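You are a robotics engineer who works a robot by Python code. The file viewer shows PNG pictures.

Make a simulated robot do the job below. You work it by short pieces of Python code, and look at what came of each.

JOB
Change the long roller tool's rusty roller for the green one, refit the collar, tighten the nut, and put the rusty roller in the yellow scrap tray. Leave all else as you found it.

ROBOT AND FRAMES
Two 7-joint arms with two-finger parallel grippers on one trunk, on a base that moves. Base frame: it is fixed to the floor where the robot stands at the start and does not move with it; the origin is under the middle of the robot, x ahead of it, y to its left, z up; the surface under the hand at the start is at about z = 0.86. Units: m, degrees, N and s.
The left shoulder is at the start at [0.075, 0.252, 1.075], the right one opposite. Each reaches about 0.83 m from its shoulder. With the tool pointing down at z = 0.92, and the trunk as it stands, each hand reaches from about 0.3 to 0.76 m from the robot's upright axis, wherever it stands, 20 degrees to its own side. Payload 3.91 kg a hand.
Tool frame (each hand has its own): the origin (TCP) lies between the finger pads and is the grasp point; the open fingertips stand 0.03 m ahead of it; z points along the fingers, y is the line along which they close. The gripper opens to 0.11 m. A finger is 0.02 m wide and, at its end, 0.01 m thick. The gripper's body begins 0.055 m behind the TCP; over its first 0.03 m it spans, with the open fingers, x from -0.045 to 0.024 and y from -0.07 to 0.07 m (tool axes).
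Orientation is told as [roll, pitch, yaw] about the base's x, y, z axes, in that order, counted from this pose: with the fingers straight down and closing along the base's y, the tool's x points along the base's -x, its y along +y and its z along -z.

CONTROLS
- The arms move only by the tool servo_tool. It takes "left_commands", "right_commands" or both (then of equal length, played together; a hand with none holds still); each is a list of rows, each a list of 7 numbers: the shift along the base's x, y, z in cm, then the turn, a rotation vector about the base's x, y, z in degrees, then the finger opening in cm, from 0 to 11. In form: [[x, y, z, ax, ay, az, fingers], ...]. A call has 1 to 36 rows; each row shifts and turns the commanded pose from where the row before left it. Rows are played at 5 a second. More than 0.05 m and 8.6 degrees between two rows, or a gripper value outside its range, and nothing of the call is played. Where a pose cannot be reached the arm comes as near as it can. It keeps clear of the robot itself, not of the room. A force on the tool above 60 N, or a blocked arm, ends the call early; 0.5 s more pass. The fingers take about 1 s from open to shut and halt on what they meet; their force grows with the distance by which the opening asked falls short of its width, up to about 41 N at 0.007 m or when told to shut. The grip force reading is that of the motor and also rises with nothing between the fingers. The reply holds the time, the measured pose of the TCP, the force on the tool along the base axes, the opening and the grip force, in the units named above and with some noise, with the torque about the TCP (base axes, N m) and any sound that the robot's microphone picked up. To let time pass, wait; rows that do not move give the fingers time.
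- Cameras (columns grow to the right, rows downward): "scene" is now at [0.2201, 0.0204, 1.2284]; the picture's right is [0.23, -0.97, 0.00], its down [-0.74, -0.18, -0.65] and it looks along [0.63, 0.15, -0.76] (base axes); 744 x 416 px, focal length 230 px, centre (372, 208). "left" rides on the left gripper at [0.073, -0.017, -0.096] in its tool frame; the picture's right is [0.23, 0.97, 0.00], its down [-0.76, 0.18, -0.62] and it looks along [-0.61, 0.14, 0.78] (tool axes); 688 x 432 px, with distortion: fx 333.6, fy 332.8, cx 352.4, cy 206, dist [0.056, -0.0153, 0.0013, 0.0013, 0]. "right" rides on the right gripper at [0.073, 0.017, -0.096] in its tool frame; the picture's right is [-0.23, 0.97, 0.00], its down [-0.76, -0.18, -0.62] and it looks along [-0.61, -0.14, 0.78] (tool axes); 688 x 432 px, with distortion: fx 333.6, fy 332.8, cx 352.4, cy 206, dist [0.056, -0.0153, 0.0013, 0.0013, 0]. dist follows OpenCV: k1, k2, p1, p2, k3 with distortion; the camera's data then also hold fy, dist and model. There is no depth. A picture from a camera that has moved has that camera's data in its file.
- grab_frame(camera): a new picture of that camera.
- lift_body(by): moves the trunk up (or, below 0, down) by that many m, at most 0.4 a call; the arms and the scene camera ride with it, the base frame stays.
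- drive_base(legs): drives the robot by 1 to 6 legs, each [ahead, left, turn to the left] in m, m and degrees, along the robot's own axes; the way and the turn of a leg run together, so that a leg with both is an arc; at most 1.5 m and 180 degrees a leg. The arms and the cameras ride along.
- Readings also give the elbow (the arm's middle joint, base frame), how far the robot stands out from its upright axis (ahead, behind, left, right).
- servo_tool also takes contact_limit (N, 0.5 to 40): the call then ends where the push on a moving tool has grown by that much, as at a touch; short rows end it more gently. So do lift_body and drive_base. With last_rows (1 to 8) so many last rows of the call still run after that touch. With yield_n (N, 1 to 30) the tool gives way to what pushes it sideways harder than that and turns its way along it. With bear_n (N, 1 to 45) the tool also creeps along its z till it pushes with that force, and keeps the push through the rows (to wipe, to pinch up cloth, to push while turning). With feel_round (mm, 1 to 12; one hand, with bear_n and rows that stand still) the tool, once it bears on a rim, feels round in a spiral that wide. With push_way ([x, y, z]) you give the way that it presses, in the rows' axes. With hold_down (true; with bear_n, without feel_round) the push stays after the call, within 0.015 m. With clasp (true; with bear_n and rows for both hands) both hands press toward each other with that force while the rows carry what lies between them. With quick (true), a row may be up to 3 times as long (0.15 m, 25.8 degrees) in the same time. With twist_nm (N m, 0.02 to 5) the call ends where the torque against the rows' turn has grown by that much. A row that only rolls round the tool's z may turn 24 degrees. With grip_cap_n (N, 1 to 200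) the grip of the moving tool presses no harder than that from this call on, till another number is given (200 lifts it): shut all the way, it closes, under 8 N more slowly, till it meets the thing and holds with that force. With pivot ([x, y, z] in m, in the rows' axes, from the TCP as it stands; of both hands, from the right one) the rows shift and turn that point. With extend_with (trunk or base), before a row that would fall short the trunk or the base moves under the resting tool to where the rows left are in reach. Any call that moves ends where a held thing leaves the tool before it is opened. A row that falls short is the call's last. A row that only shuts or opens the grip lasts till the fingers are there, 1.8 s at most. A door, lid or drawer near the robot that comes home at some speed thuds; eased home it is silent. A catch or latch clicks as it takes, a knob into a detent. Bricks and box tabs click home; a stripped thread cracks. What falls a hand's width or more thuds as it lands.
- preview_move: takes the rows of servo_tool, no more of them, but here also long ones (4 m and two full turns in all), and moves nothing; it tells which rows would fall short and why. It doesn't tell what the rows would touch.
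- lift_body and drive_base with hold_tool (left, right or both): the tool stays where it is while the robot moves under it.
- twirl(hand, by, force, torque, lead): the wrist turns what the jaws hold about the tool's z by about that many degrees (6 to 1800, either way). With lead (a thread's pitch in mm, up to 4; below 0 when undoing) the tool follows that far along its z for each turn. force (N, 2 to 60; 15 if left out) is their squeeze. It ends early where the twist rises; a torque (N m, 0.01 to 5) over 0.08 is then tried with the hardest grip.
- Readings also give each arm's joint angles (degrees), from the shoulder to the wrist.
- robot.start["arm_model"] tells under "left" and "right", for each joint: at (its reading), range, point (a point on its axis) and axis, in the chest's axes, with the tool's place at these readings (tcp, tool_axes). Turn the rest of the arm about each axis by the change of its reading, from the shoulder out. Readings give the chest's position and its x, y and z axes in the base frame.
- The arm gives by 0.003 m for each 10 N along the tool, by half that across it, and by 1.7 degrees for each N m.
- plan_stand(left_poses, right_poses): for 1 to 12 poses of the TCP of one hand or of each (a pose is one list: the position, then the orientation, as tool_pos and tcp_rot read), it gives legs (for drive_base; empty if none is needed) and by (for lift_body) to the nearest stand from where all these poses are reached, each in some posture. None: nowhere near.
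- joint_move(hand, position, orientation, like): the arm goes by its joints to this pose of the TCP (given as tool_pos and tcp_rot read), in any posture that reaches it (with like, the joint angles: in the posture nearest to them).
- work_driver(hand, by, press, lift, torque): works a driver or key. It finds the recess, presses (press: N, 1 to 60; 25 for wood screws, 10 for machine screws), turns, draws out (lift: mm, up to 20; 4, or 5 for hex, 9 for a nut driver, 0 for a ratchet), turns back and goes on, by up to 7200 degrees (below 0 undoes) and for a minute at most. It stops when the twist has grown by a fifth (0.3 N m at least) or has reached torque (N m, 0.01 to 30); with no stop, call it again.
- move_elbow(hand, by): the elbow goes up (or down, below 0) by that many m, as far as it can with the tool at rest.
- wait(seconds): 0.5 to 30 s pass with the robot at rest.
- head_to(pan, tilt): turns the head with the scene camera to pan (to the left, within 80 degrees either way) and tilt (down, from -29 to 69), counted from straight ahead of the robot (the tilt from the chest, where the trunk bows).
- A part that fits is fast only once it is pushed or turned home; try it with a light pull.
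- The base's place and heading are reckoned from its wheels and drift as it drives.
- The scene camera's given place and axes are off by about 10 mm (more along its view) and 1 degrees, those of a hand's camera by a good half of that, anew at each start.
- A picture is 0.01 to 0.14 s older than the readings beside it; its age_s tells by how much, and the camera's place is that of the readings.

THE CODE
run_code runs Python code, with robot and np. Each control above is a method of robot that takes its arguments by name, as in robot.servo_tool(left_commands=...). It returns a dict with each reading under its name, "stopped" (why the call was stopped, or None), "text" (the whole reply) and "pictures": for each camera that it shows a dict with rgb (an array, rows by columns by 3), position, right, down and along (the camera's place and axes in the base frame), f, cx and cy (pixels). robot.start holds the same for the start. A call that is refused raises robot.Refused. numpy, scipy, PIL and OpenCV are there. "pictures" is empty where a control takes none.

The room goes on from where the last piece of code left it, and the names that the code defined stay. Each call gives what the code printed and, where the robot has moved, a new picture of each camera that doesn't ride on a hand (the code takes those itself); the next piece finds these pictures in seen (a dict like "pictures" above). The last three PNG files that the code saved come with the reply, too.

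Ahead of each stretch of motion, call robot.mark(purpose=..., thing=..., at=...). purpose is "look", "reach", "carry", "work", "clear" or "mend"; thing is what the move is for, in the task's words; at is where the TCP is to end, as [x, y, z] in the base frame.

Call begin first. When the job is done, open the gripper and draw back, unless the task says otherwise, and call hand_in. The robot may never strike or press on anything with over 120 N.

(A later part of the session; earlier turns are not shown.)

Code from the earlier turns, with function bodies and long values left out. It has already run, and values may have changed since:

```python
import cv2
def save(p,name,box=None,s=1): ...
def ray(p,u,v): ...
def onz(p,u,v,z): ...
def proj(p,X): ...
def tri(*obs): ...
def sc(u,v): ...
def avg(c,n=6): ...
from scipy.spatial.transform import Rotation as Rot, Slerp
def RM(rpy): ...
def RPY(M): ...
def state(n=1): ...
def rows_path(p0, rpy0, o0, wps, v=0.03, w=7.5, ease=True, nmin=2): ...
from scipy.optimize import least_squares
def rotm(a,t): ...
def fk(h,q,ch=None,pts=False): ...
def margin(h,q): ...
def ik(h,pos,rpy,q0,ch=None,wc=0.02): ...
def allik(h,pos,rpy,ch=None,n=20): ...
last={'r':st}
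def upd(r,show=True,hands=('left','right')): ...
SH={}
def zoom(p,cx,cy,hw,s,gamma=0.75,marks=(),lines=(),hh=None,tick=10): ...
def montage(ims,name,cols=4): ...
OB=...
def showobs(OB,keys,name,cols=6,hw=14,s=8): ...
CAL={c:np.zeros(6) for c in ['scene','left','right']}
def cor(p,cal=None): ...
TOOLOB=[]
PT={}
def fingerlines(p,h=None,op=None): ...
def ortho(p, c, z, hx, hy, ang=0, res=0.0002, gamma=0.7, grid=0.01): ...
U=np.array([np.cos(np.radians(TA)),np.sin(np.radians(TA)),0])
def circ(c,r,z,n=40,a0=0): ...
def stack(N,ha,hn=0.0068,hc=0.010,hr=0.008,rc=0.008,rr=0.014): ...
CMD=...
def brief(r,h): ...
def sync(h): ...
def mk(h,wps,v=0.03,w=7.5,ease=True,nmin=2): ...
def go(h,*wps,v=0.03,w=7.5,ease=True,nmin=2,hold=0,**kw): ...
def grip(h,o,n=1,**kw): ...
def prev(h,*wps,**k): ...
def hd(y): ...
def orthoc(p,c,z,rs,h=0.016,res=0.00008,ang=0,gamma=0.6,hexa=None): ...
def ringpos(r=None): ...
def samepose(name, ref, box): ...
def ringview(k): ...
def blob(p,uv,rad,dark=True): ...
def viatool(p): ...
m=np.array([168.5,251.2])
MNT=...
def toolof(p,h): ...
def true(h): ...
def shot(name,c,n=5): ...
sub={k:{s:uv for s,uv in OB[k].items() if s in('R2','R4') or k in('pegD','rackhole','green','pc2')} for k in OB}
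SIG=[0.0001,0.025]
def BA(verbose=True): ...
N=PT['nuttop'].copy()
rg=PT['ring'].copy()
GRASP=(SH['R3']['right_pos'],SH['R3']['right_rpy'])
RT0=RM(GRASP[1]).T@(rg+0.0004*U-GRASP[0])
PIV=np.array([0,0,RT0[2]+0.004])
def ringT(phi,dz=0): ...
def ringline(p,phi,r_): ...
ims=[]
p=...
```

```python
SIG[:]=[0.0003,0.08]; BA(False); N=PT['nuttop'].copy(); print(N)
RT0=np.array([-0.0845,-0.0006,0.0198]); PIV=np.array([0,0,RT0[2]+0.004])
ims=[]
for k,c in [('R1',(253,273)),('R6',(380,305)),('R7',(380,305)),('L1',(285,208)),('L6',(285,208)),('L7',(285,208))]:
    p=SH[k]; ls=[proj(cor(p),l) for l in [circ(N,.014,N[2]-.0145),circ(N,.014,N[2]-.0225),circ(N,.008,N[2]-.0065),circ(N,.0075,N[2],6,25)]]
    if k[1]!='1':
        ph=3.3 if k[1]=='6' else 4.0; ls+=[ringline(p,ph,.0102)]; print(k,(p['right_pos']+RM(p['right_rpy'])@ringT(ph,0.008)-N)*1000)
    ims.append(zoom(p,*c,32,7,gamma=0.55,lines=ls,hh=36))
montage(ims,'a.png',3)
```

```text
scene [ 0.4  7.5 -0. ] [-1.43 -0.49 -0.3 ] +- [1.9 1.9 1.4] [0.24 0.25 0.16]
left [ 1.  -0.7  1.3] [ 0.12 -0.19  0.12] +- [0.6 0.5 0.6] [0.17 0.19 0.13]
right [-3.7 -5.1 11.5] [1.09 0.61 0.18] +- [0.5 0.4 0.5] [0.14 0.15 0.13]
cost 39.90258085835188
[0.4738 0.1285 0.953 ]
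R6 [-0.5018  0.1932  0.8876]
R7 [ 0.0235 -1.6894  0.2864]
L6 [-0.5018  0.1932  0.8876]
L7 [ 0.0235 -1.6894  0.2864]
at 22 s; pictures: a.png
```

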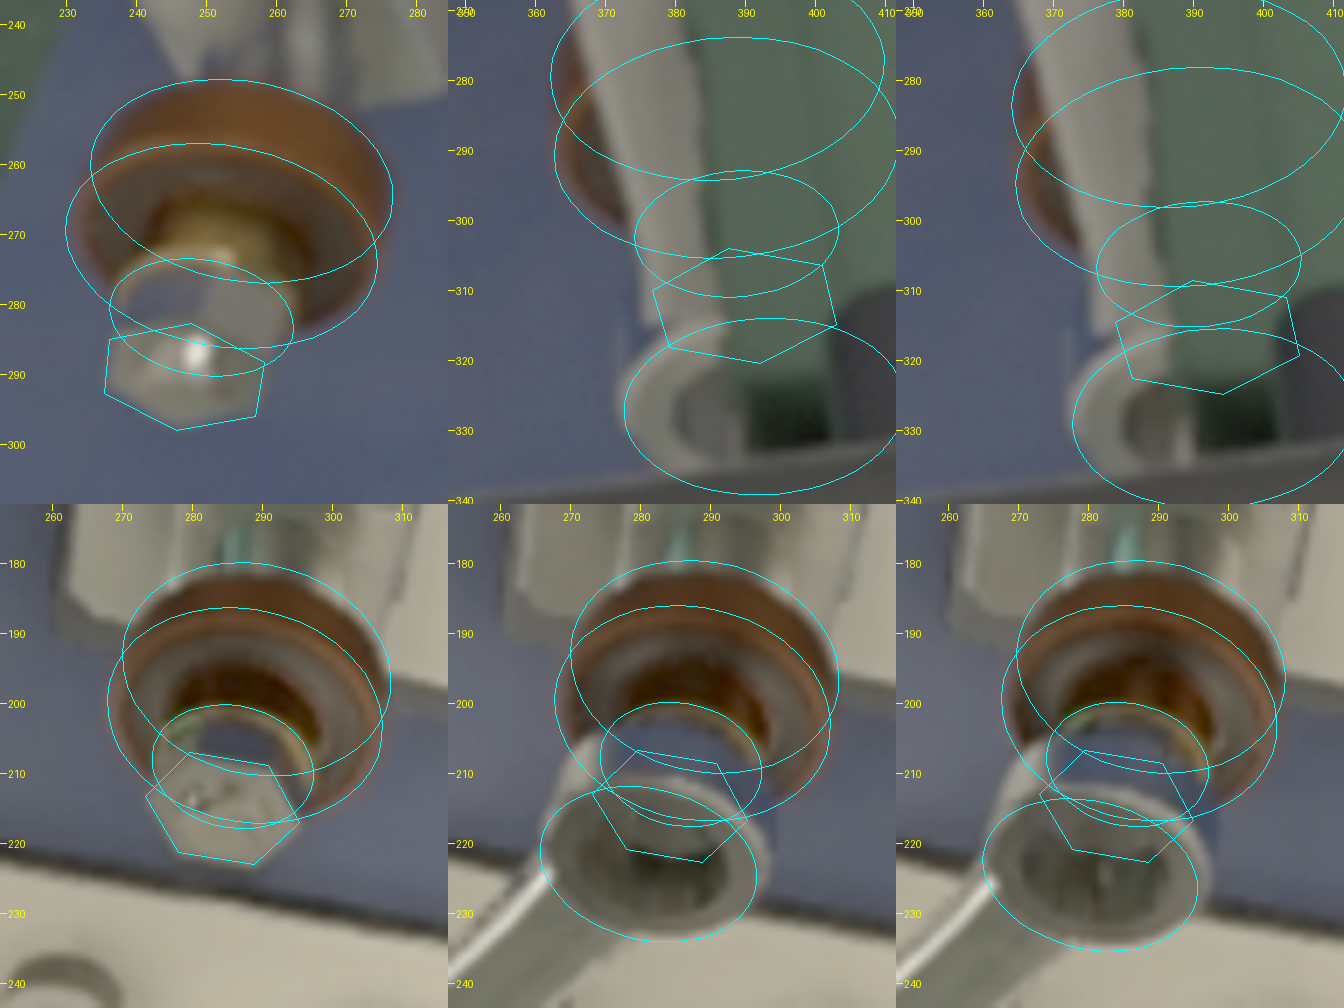

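```python
PHI=4.0
def phi_from(k):
    # tilt of the spanner in the hand from the ring's shift in the right picture
    g=lambda n:cv2.resize(cv2.cvtColor(SH[n]['rgb'],cv2.COLOR_RGB2LAB)[:,:,[0,2]],None,fx=6,fy=6,interpolation=cv2.INTER_CUBIC).astype(np.float32)
    a,b=g('R4'),g(k)
    out=[]
    for (x0,y0,x1,y1),m in [((368,296,384,324),16),((318,84,356,126),16)]:
        t=a[y0*6:y1*6,x0*6:x1*6]; s=b[(y0-m)*6:(y1+m)*6,(x0-8)*6:(x1+8)*6]
        R=cv2.matchTemplate(s,t,cv2.TM_CCOEFF_NORMED); _,mx,_,loc=cv2.minMaxLoc(R)
        out.append((round(loc[0]/6-8,1),round(loc[1]/6-m,1),round(mx,2)))
    print('ring/label shift px',out,'phi',out[0][1]/2.3); return out[0][1]/2.3
phi_from('R6');PHI=phi_from('R7')
def ringmove(steps,hold=3,**kw):
    # steps: (dx,dy,dz mm, dyaw, dlevel deg) about the ring's middle
    p,e=true('right'); M=RM(e); pv=M@ringT(PHI,0.006); rows=[]; yax=M[:,1]
    for dx,dy,dz,dyaw,dl in steps:
        rows.append([dx/10,dy/10,dz/10,*map(float,np.array([0,0,dyaw])+yax*dl),0]); yax=Rot.from_euler('z',dyaw,degrees=True).apply(yax)
    rows+=[[0]*7]*hold
    r=upd(robot.servo_tool(right_commands=rows,pivot=[float(x) for x in pv],**kw),False); brief(r,'right'); sync('right'); return r
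def ringview(k):
    global PHI
    shot('L'+k,'left',8);shot('S'+k,'scene',8);shot('R'+k,'right',4)
    samepose('L'+k,'L1',(255,80,355,135));samepose('S'+k,'S0',(315,205,385,235))
    PHI=phi_from('R'+k); p=SH['R'+k]; M=RM(p['right_rpy'])
    print('true',p['right_pos'],p['right_rpy'],'ring bottom-N',((p['right_pos']+M@ringT(PHI,0.008)-N)*1000).round(1),'tilt',np.degrees(np.arcsin((M@(ringT(PHI,0.004)-PIV))[2]/0.0845)).round(1))
    z=(p['right_pos']+M@ringT(PHI))[2]
    montage([orthoc(SH[s_+k],N,z,[0.0104,0.0069],res=0.00006) for s_ in ['L','S']]+[zoom(SH['L'+k],287,200,45,6,gamma=0.55),zoom(p,375,300,45,6,gamma=0.55,lines=[ringline(p,PHI,.0102)])],'a.png',2)
ringmove([(0,0,-0.3,0,0.5)]*5)
ringview('8')
```

```text
ring/label shift px [(1.0, 7.5, 0.98), (0.2, -2.0, 0.93)] phi 3.2608695652173916
ring/label shift px [(1.0, 8.7, 0.96), (0.2, -2.3, 0.92)] phi 3.782608695652174
right t 23.2 pos [0.4651, 0.0441, 0.9756] rot [-0.3, 2.5, 84.9] F [-1.2, -1.0, -0.6] T [-0.02, -0.01, 0.02] open 0.0132 grip 40.7 stopped None ["right joints allow a turn about the tool's z of: [190.0, -170.0]"]
L8 shift [-0.1462 -0.3751] 0.9022331929649438
S8 shift [-0.0552  0.0472] 0.9809605245445462
ring/label shift px [(1.2, 8.8, 0.96), (0.2, -2.3, 0.96)] phi 3.8260869565217397
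true [0.4665 0.0437 0.9781] [-0.2267  2.4737 84.8823] ring bottom-N [ 0.9 -1.7 -0.7] tilt 1.4
at 23 s; pictures: scene, a.png
```

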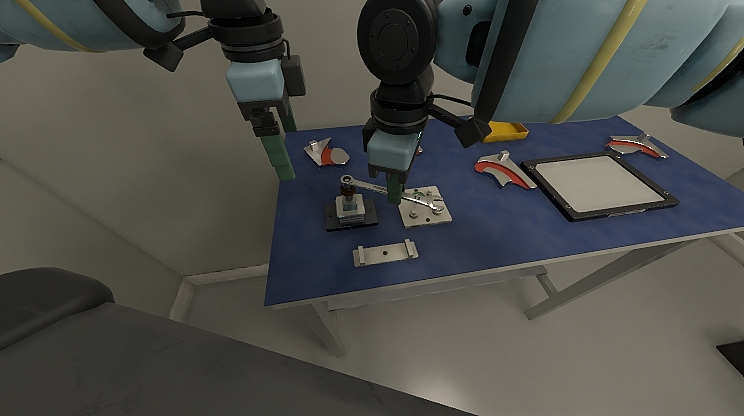

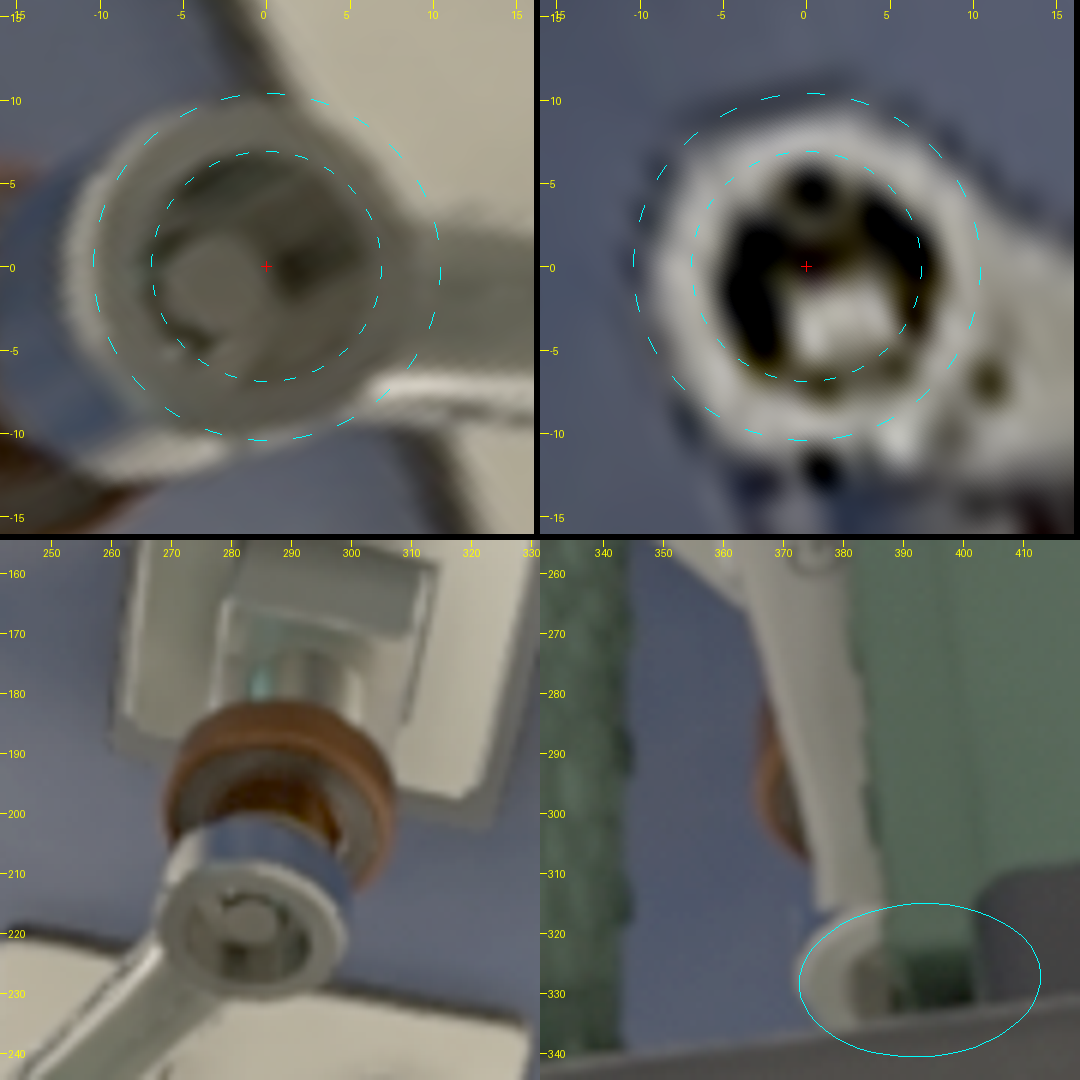

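```python
ringmove([(-0.05,0,-0.75,0,0.25)]*5,hold=2)
ringview('9')
```

```text
right t 24.7 pos [0.4664, 0.0442, 0.9746] rot [-0.1, 3.5, 84.8] F [0.0, -0.5, -0.4] T [0.05, 0.01, 0.02] open 0.0132 grip 40.9 stopped None ["right joints allow a turn about the tool's z of: [190.0, -170.0]"]
L9 shift [-0.0331 -0.3542] 0.9014675618316994
S9 shift [-0.0016  0.1043] 0.9800095186478566
ring/label shift px [(1.2, 9.2, 0.91), (0.0, -2.3, 0.97)] phi 4.0
true [0.4674 0.0442 0.9748] [-0.0222  3.4456 84.7643] ring bottom-N [ 1.8 -1.7 -5.2] tilt 0.6
at 25 s; pictures: scene, a.png
```

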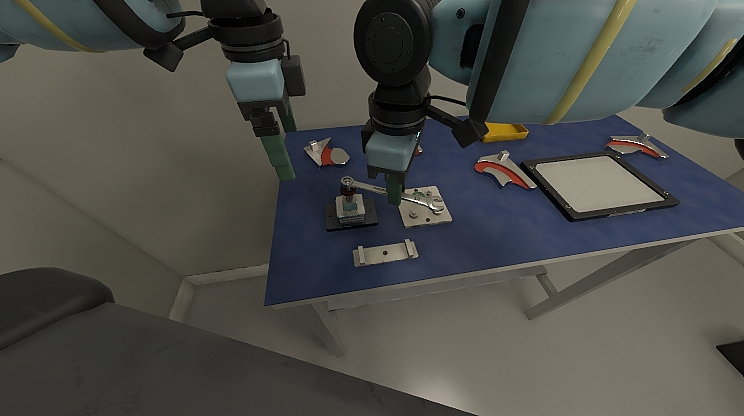

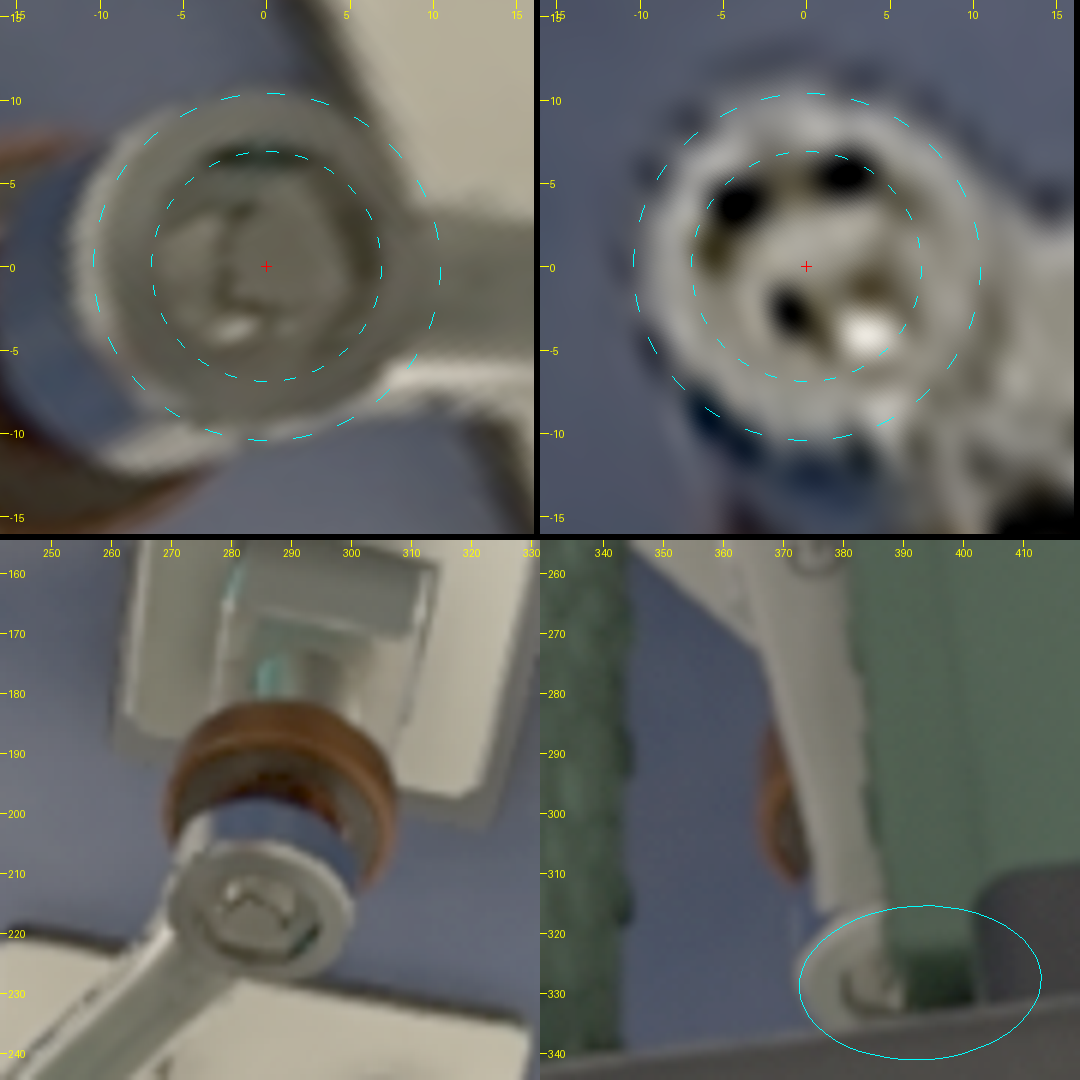

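```python
T=N-0.085*hd(125); robot.mark(purpose='work',thing='nut (loosen with spanner)',at=[float(T[0]),float(T[1]),0.975])
ringmove([(0,0,0,1.5,0)]+[(0,0,0,2.5,0)]*5,hold=0)
ringview('10')
```

```text
right t 26.2 pos [0.4854, 0.045, 0.9763] rot [-0.3, 4.1, 98.5] F [2.2, -1.0, -1.2] T [-0.08, -0.06, -0.23] open 0.0132 grip 41.1 stopped None ["right joints allow a turn about the tool's z of: [210.0, -150.0]"]
L10 shift [-0.6356 -0.5132] 0.8570844898945936
S10 shift [-0.0098  0.1752] 0.9768488880690003
ring/label shift px [(0.2, 9.2, 0.85), (0.5, -2.5, 0.96)] phi 4.0
true [0.4856 0.0454 0.9748] [-0.2282  4.0902 98.456 ] ring bottom-N [ 0.3 -1.1 -6.1] tilt -0.1
at 26 s; pictures: scene, a.png
```

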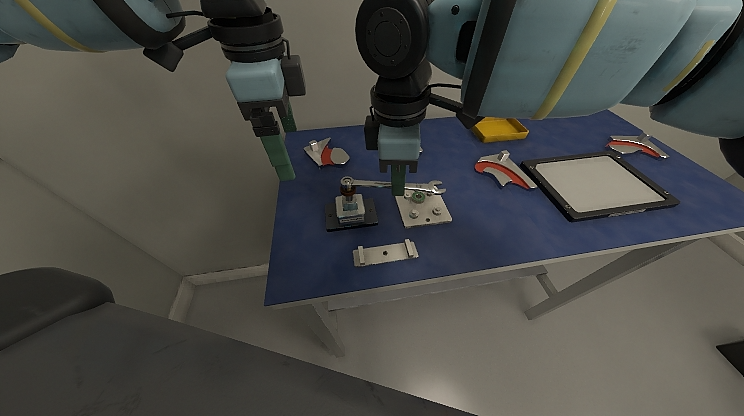

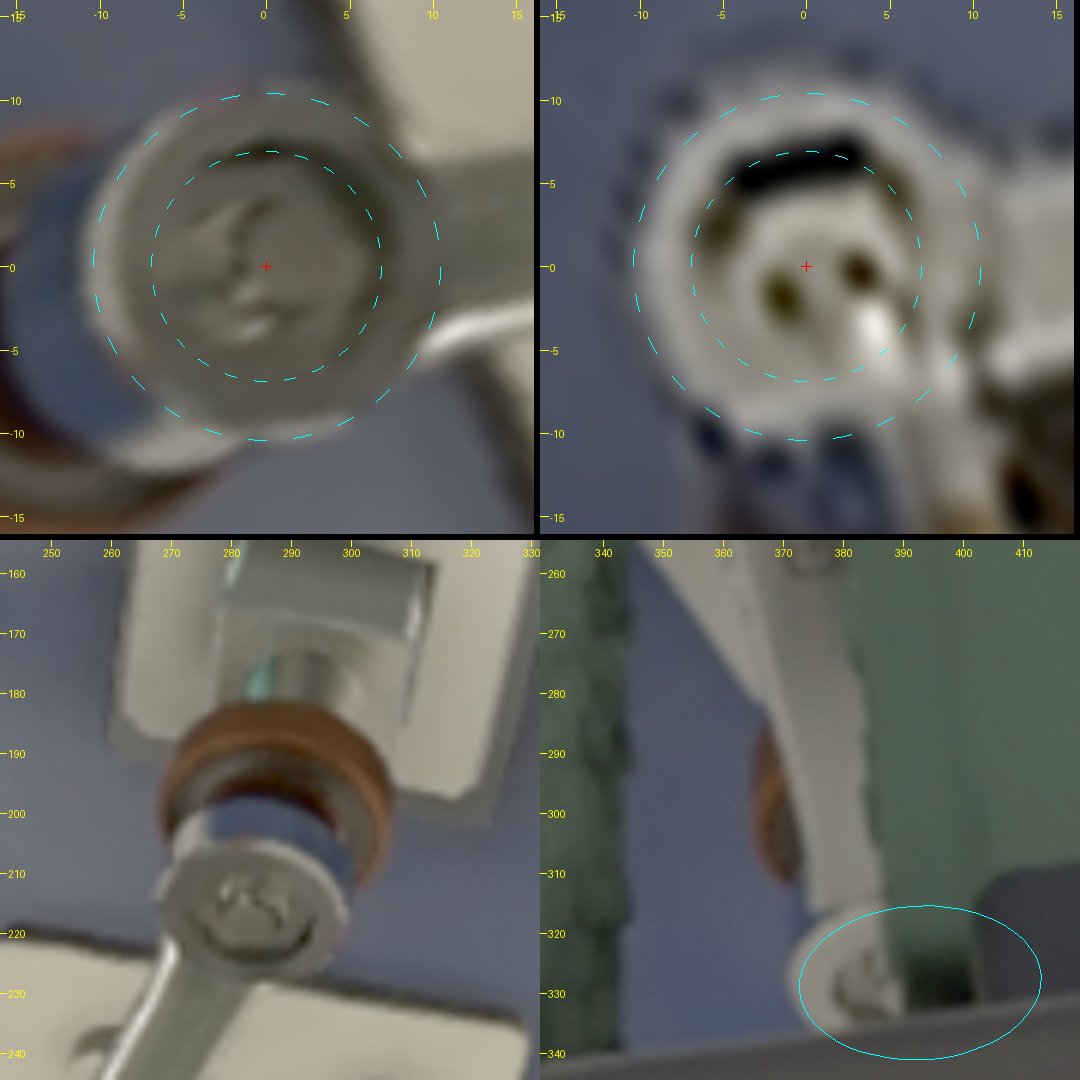

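```python
def nuttorque():
    r=last['r']; d=np.array(r['right_tool_pos'])-N; F=np.array(r['right_contact_force']); t=r['right_torque'][2]+d[0]*F[1]-d[1]*F[0]
    print('torque about nut %.2f'%t); return t
ringmove([(0,0,0,2.5,0)]*5,hold=0); nuttorque()
ringview('11')
```

```text
right t 27.5 pos [0.5038, 0.0496, 0.9741] rot [0.1, 3.8, 111.2] F [-0.4, 0.8, -0.5] T [0.06, -0.01, -0.16] open 0.0132 grip 40.9 stopped None ["right joints allow a turn about the tool's z of: [220.0, -130.0]"]
torque about nut -0.17
L11 shift [-0.4941 -0.3016] 0.8262015151985433
S11 shift [-0.0503  0.1998] 0.9579197858543365
ring/label shift px [(0.0, 9.2, 0.82), (0.5, -2.5, 0.93)] phi 4.0
true [0.5041 0.0494 0.9753] [  0.0654   3.6933 111.205 ] ring bottom-N [ 0.9 -1.6 -5. ] tilt 0.3
at 28 s; pictures: scene, a.png
```

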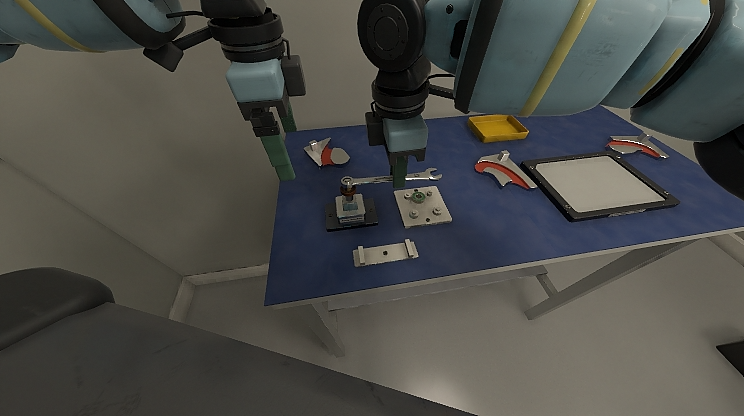

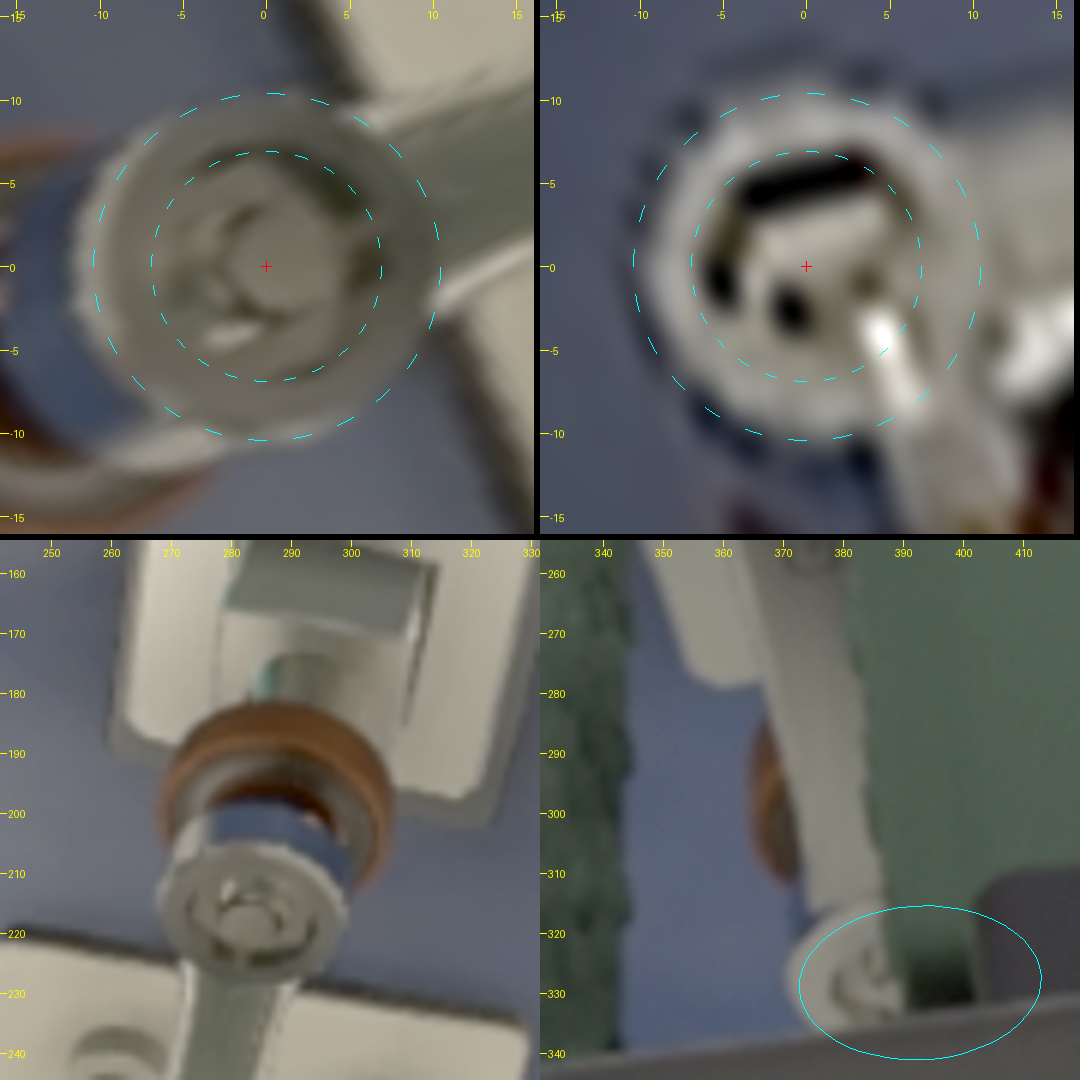

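```python
T=N-0.085*hd(141); robot.mark(purpose='work',thing='nut (loosen with spanner)',at=[float(T[0]),float(T[1]),0.975])
ringmove([(0,0,0,2.5,0)]+[(0,0,0,5,0)]*5+[(0,0,0,2.5,0)],hold=0); nuttorque()
ringview('12')
```

```text
right t 29.3 pos [0.5389, 0.0754, 0.9753] rot [-0.1, 3.6, 141.5] F [1.3, 0.2, 0.3] T [0.03, 0.01, -0.11] open 0.0132 grip 41.2 stopped None ["right joints allow a turn about the tool's z of: [250.0, -100.0]"]
torque about nut -0.03
L12 shift [-0.1223 -0.4592] 0.7586655120235078
S12 shift [-0.1459  0.2317] 0.9474029560531263
ring/label shift px [(-1.2, 9.2, 0.79), (-0.2, -2.3, 0.76)] phi 4.0
true [0.5379 0.0741 0.975 ] [ -0.0167   3.5984 141.5121] ring bottom-N [-0.5 -2.3 -5.2] tilt 0.4
at 29 s; pictures: scene, a.png
```

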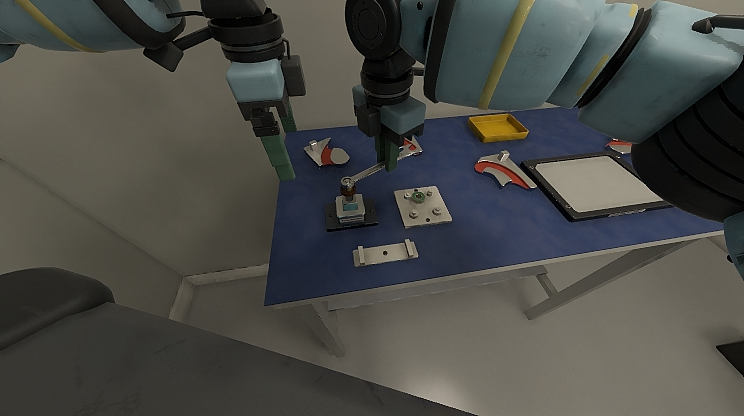

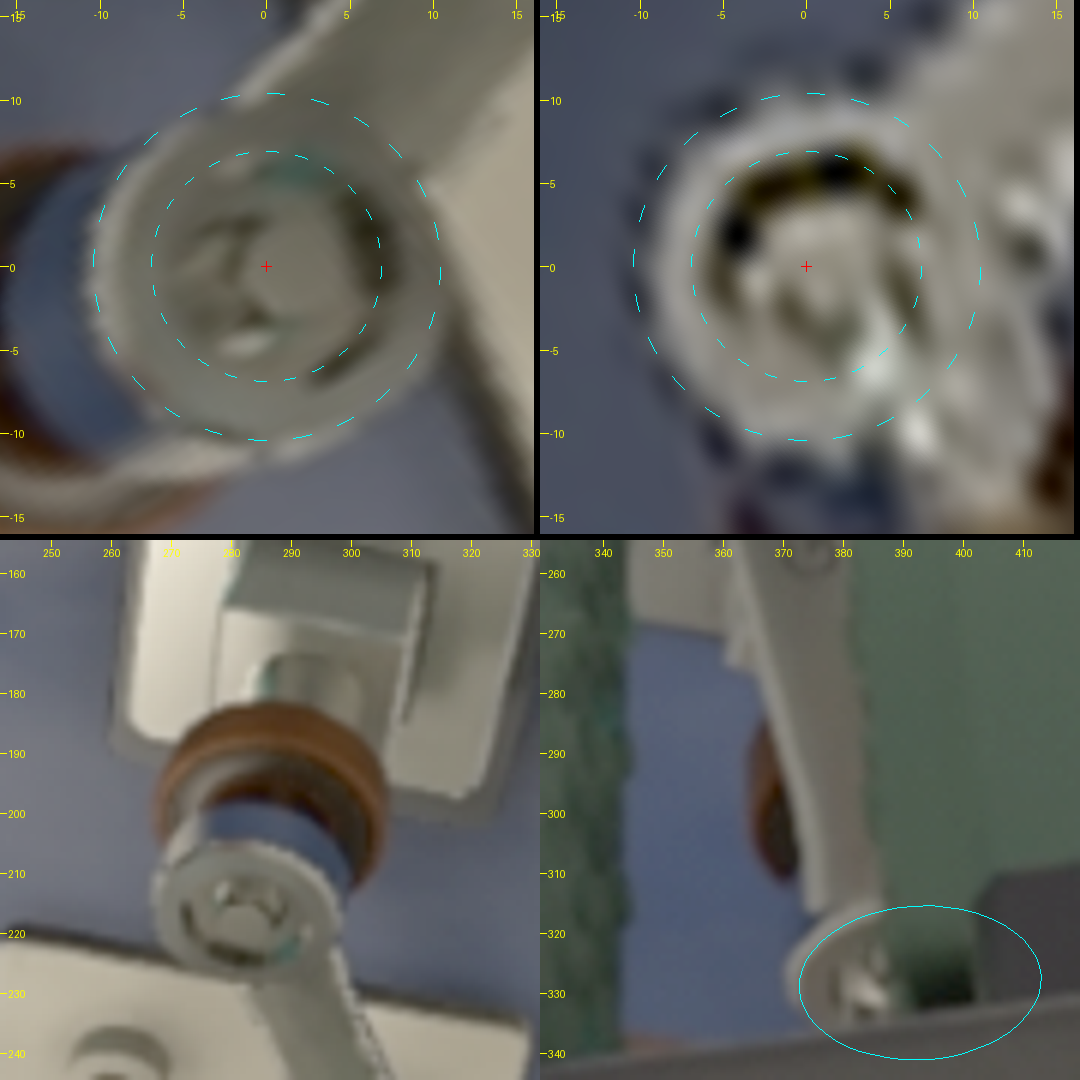

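```python
RW=np.array([0.52,-0.22,1.01])
robot.mark(purpose='clear',thing='spanner off nut',at=list(map(float,RW)))
ringmove([(0.5,0.6,0.5,-2,0),(0,0,1.5,-1,0),(0,0,2.5,0,0),(0,0,4,0,0),(0,0,6,0,0),(0,0,6,0,0)],hold=0)
ringview('13')
prev('right',(RW,(0,-10,135),0))
```

```text
right t 30.8 pos [0.5356, 0.0708, 0.9973] rot [0.1, 3.9, 138.5] F [-0.9, 0.2, -0.9] T [0.0, 0.0, -0.03] open 0.0132 grip 41.1 stopped None ["right joints allow a turn about the tool's z of: [250.0, -100.0]"]
L13 shift [-0.1128 -0.4583] 0.7746271053813679
S13 shift [-0.1379 -0.0418] 0.9638222317328247
ring/label shift px [(-0.5, 8.7, 0.83), (-0.3, -2.3, 0.78)] phi 3.782608695652174
true [0.5367 0.0717 0.9968] [  0.1779   3.9323 138.5753] ring bottom-N [ 1.1 -1.7 15.8] tilt -0.2
12 every row is in reach
at 31 s; pictures: scene, a.png
```

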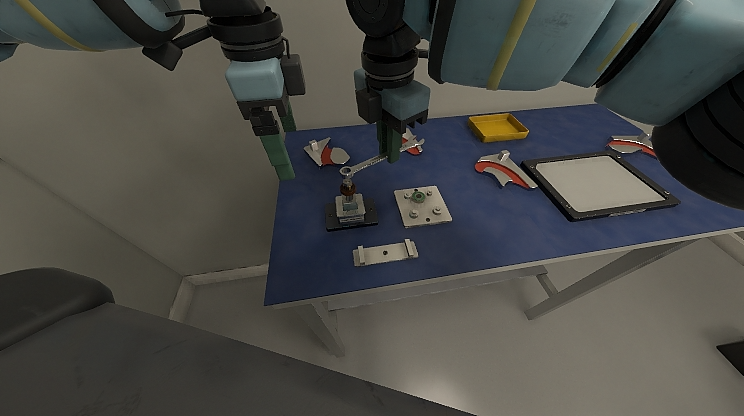

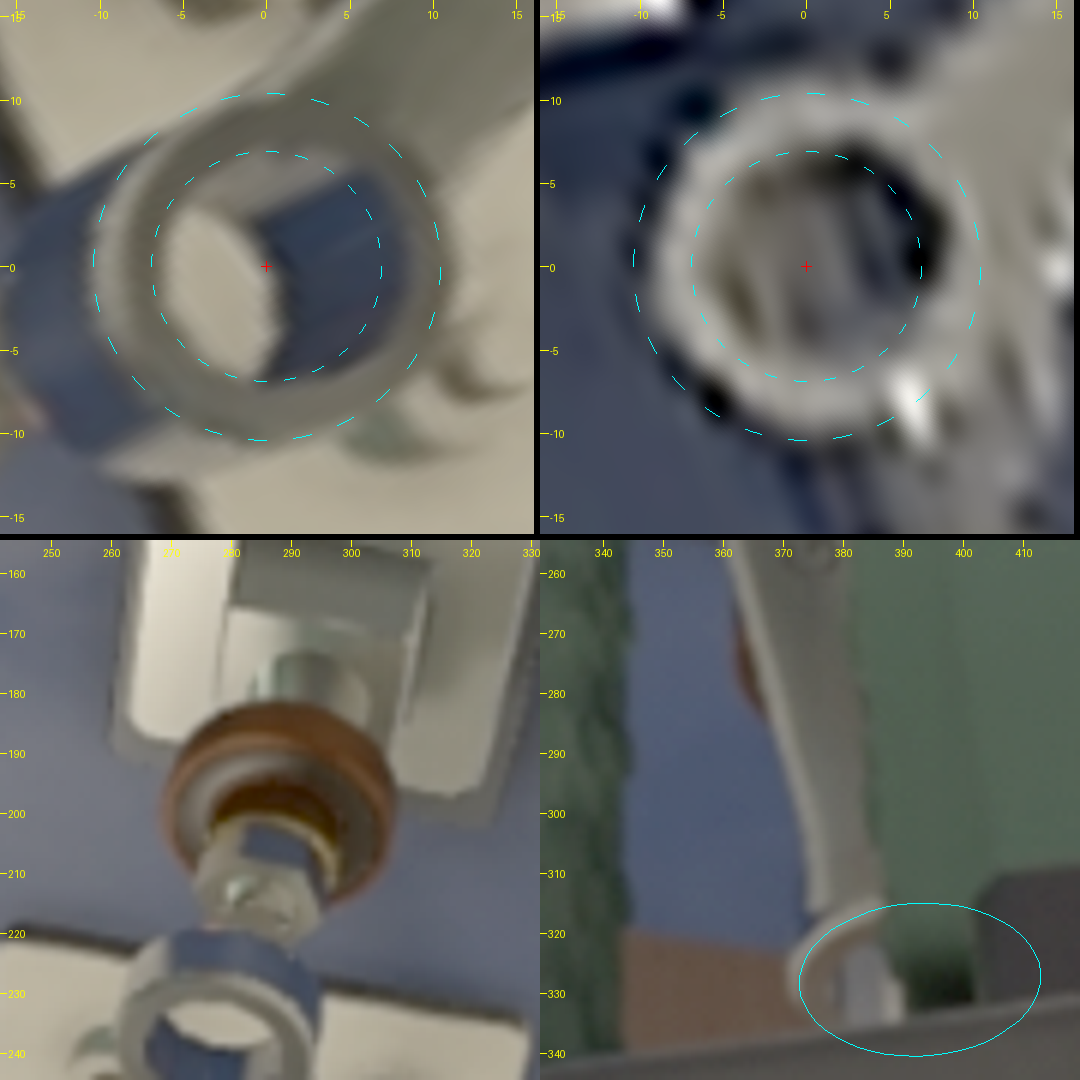

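```python
def virt(h,pos,rpy):
    q=dict(SH['R1' if h=='right' else 'L1']); M=RM(rpy); q['position']=np.array(pos)+M@MNT[h][0]; q['right'],q['down'],q['along']=(M@MNT[h][1]).T; return cor(q)
for pos,rpy in [((0.52,-0.22,1.01),(0,-10,135)),((0.5,-0.2,1.02),(0,-15,130)),((0.47,-0.19,1.03),(0,-15,125)),((0.45,-0.18,1.03),(0,-15,120))]:
    print(pos,rpy,proj(virt('right',pos,rpy),np.array([N,PT['pegA'],PT['pegB'],PT['pegC'],PT['pegD']])).round(0).tolist())
montage([orthoc(SH['L13'],N,N[2],[],res=0.00006,hexa=10),orthoc(SH['L13'],N,N[2],[],res=0.00006)],'a.png',2)
montage([ortho(SH[s_],(0.53,0.0),0.872,0.06,0.06,0,res=0.0002) for s_ in ['R4','R11']],'b.png',2)
```

```text
(0.52, -0.22, 1.01) (0, -10, 135) [[219.0, 373.0], [247.0, 253.0], [243.0, 221.0], [197.0, 252.0], [186.0, 215.0]]
(0.5, -0.2, 1.02) (0, -15, 130) [[237.0, 334.0], [250.0, 216.0], [241.0, 182.0], [200.0, 217.0], [183.0, 180.0]]
(0.47, -0.19, 1.03) (0, -15, 125) [[239.0, 322.0], [241.0, 200.0], [225.0, 165.0], [191.0, 204.0], [168.0, 165.0]]
(0.45, -0.18, 1.03) (0, -15, 120) [[247.0, 320.0], [238.0, 196.0], [217.0, 159.0], [189.0, 203.0], [161.0, 163.0]]
at 31 s; pictures: a.png, b.png
```

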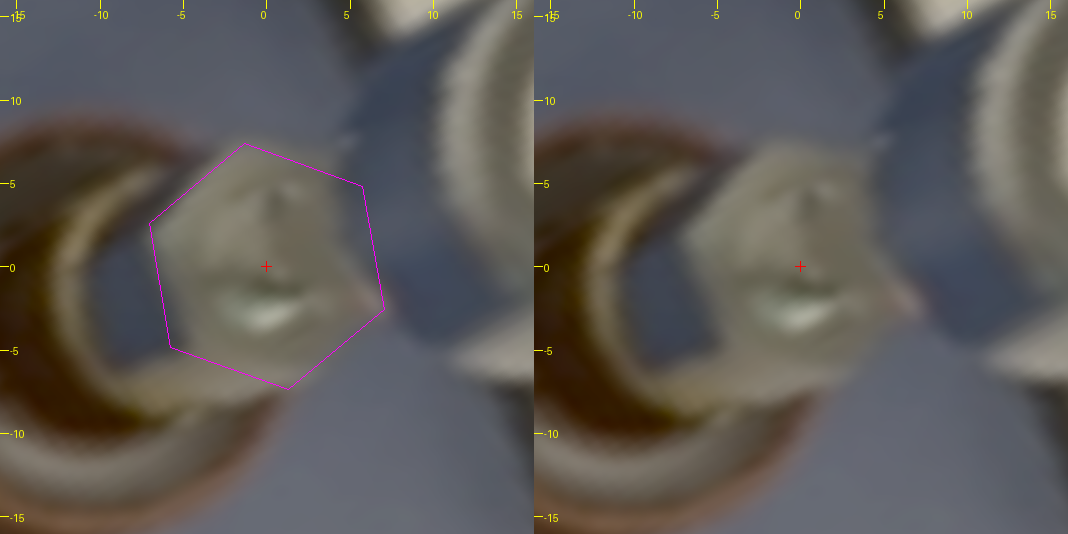

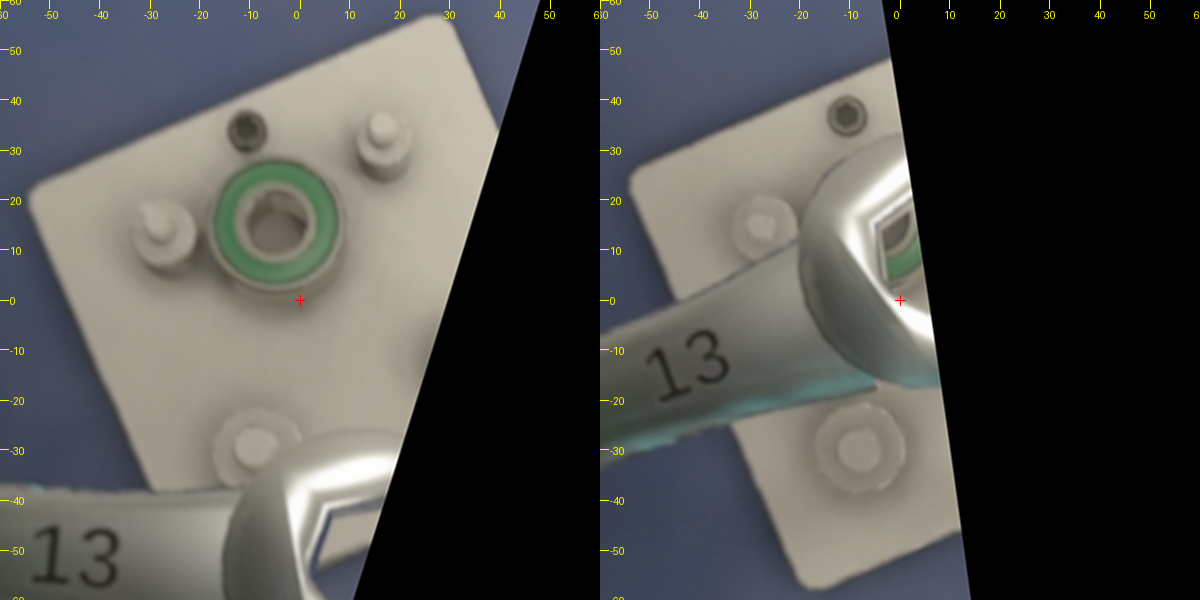

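```python
def go2(lw,rw,ldelay=0,rdelay=0,lv=0.03,rv=0.03,**kw):
    lr,le=mk('left',lw,v=lv); rr,re=mk('right',rw,v=rv)
    lr=[[0,0,0,0,0,0,CMD['left'][2]*100]]*ldelay+lr; rr=[[0,0,0,0,0,0,CMD['right'][2]*100]]*rdelay+rr
    n=max(len(lr),len(rr)); lr+=[[0,0,0,0,0,0,lr[-1][6]]]*(n-len(lr)); rr+=[[0,0,0,0,0,0,rr[-1][6]]]*(n-len(rr))
    r=upd(robot.servo_tool(left_commands=lr,right_commands=rr,**kw),False); CMD['left']=le;CMD['right']=re
    brief(r,'left');brief(r,'right')
    if r['stopped']: sync('left');sync('right')
    return r
RW=np.array([0.47,-0.19,1.03])
robot.mark(purpose='reach',thing='nut',at=[float(N[0]),float(N[1]),0.978])
go2([([N[0],N[1]+0.004,1.012],-45,0.035),([N[0],N[1],0.995],-43,0.03),([N[0],N[1],0.980],-43,0.03)],[(RW,(0,-15,127),0)],ldelay=4,lv=0.017)
shot('L14','left',8);shot('R14','right',8);shot('S14','scene',8)
save(SH['L14'],'l.png',s=2);save(SH['R14'],'r.png',s=2)
def stacklines(p,N,ha): return [proj(cor(p),l) for l in [circ(N,.014,N[2]-.0145),circ(N,.008,N[2]-.0065),circ(N,.0075,N[2],6,ha)]]
montage([zoom(SH[k],*proj(cor(SH[k]),N)[0],hw,s,gamma=0.55,lines=stacklines(SH[k],N,17)+fingerlines(SH[k],'left')) for k,hw,s in [('L14',60,5),('R14',30,10)]],'a.png',2)
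print(true('left'))
```

```text
left t 33.8 pos [0.4737, 0.1286, 0.9811] rot [0.0, 0.2, -43.2] F [-0.8, -0.6, -0.2] T [-0.02, -0.02, 0.0] open 0.031 grip 0.0 stopped None ["left joints allow a turn about the tool's z of: [200.0, -150.0]", "right joints allow a turn about the tool's z of: [250.0, -110.0]"]
right t 33.8 pos [0.4697, -0.1905, 1.0279] rot [0.0, -15.0, 127.0] F [-0.7, -0.4, -0.7] T [-0.02, -0.02, 0.02] open 0.0132 grip 40.6 stopped None ["left joints allow a turn about the tool's z of: [200.0, -150.0]", "right joints allow a turn about the tool's z of: [250.0, -110.0]"]
(array([0.4741, 0.1272, 0.98  ]), array([  0.0187,   0.0669, -43.2045]))
at 34 s; pictures: scene, l.png, r.png, a.png
```

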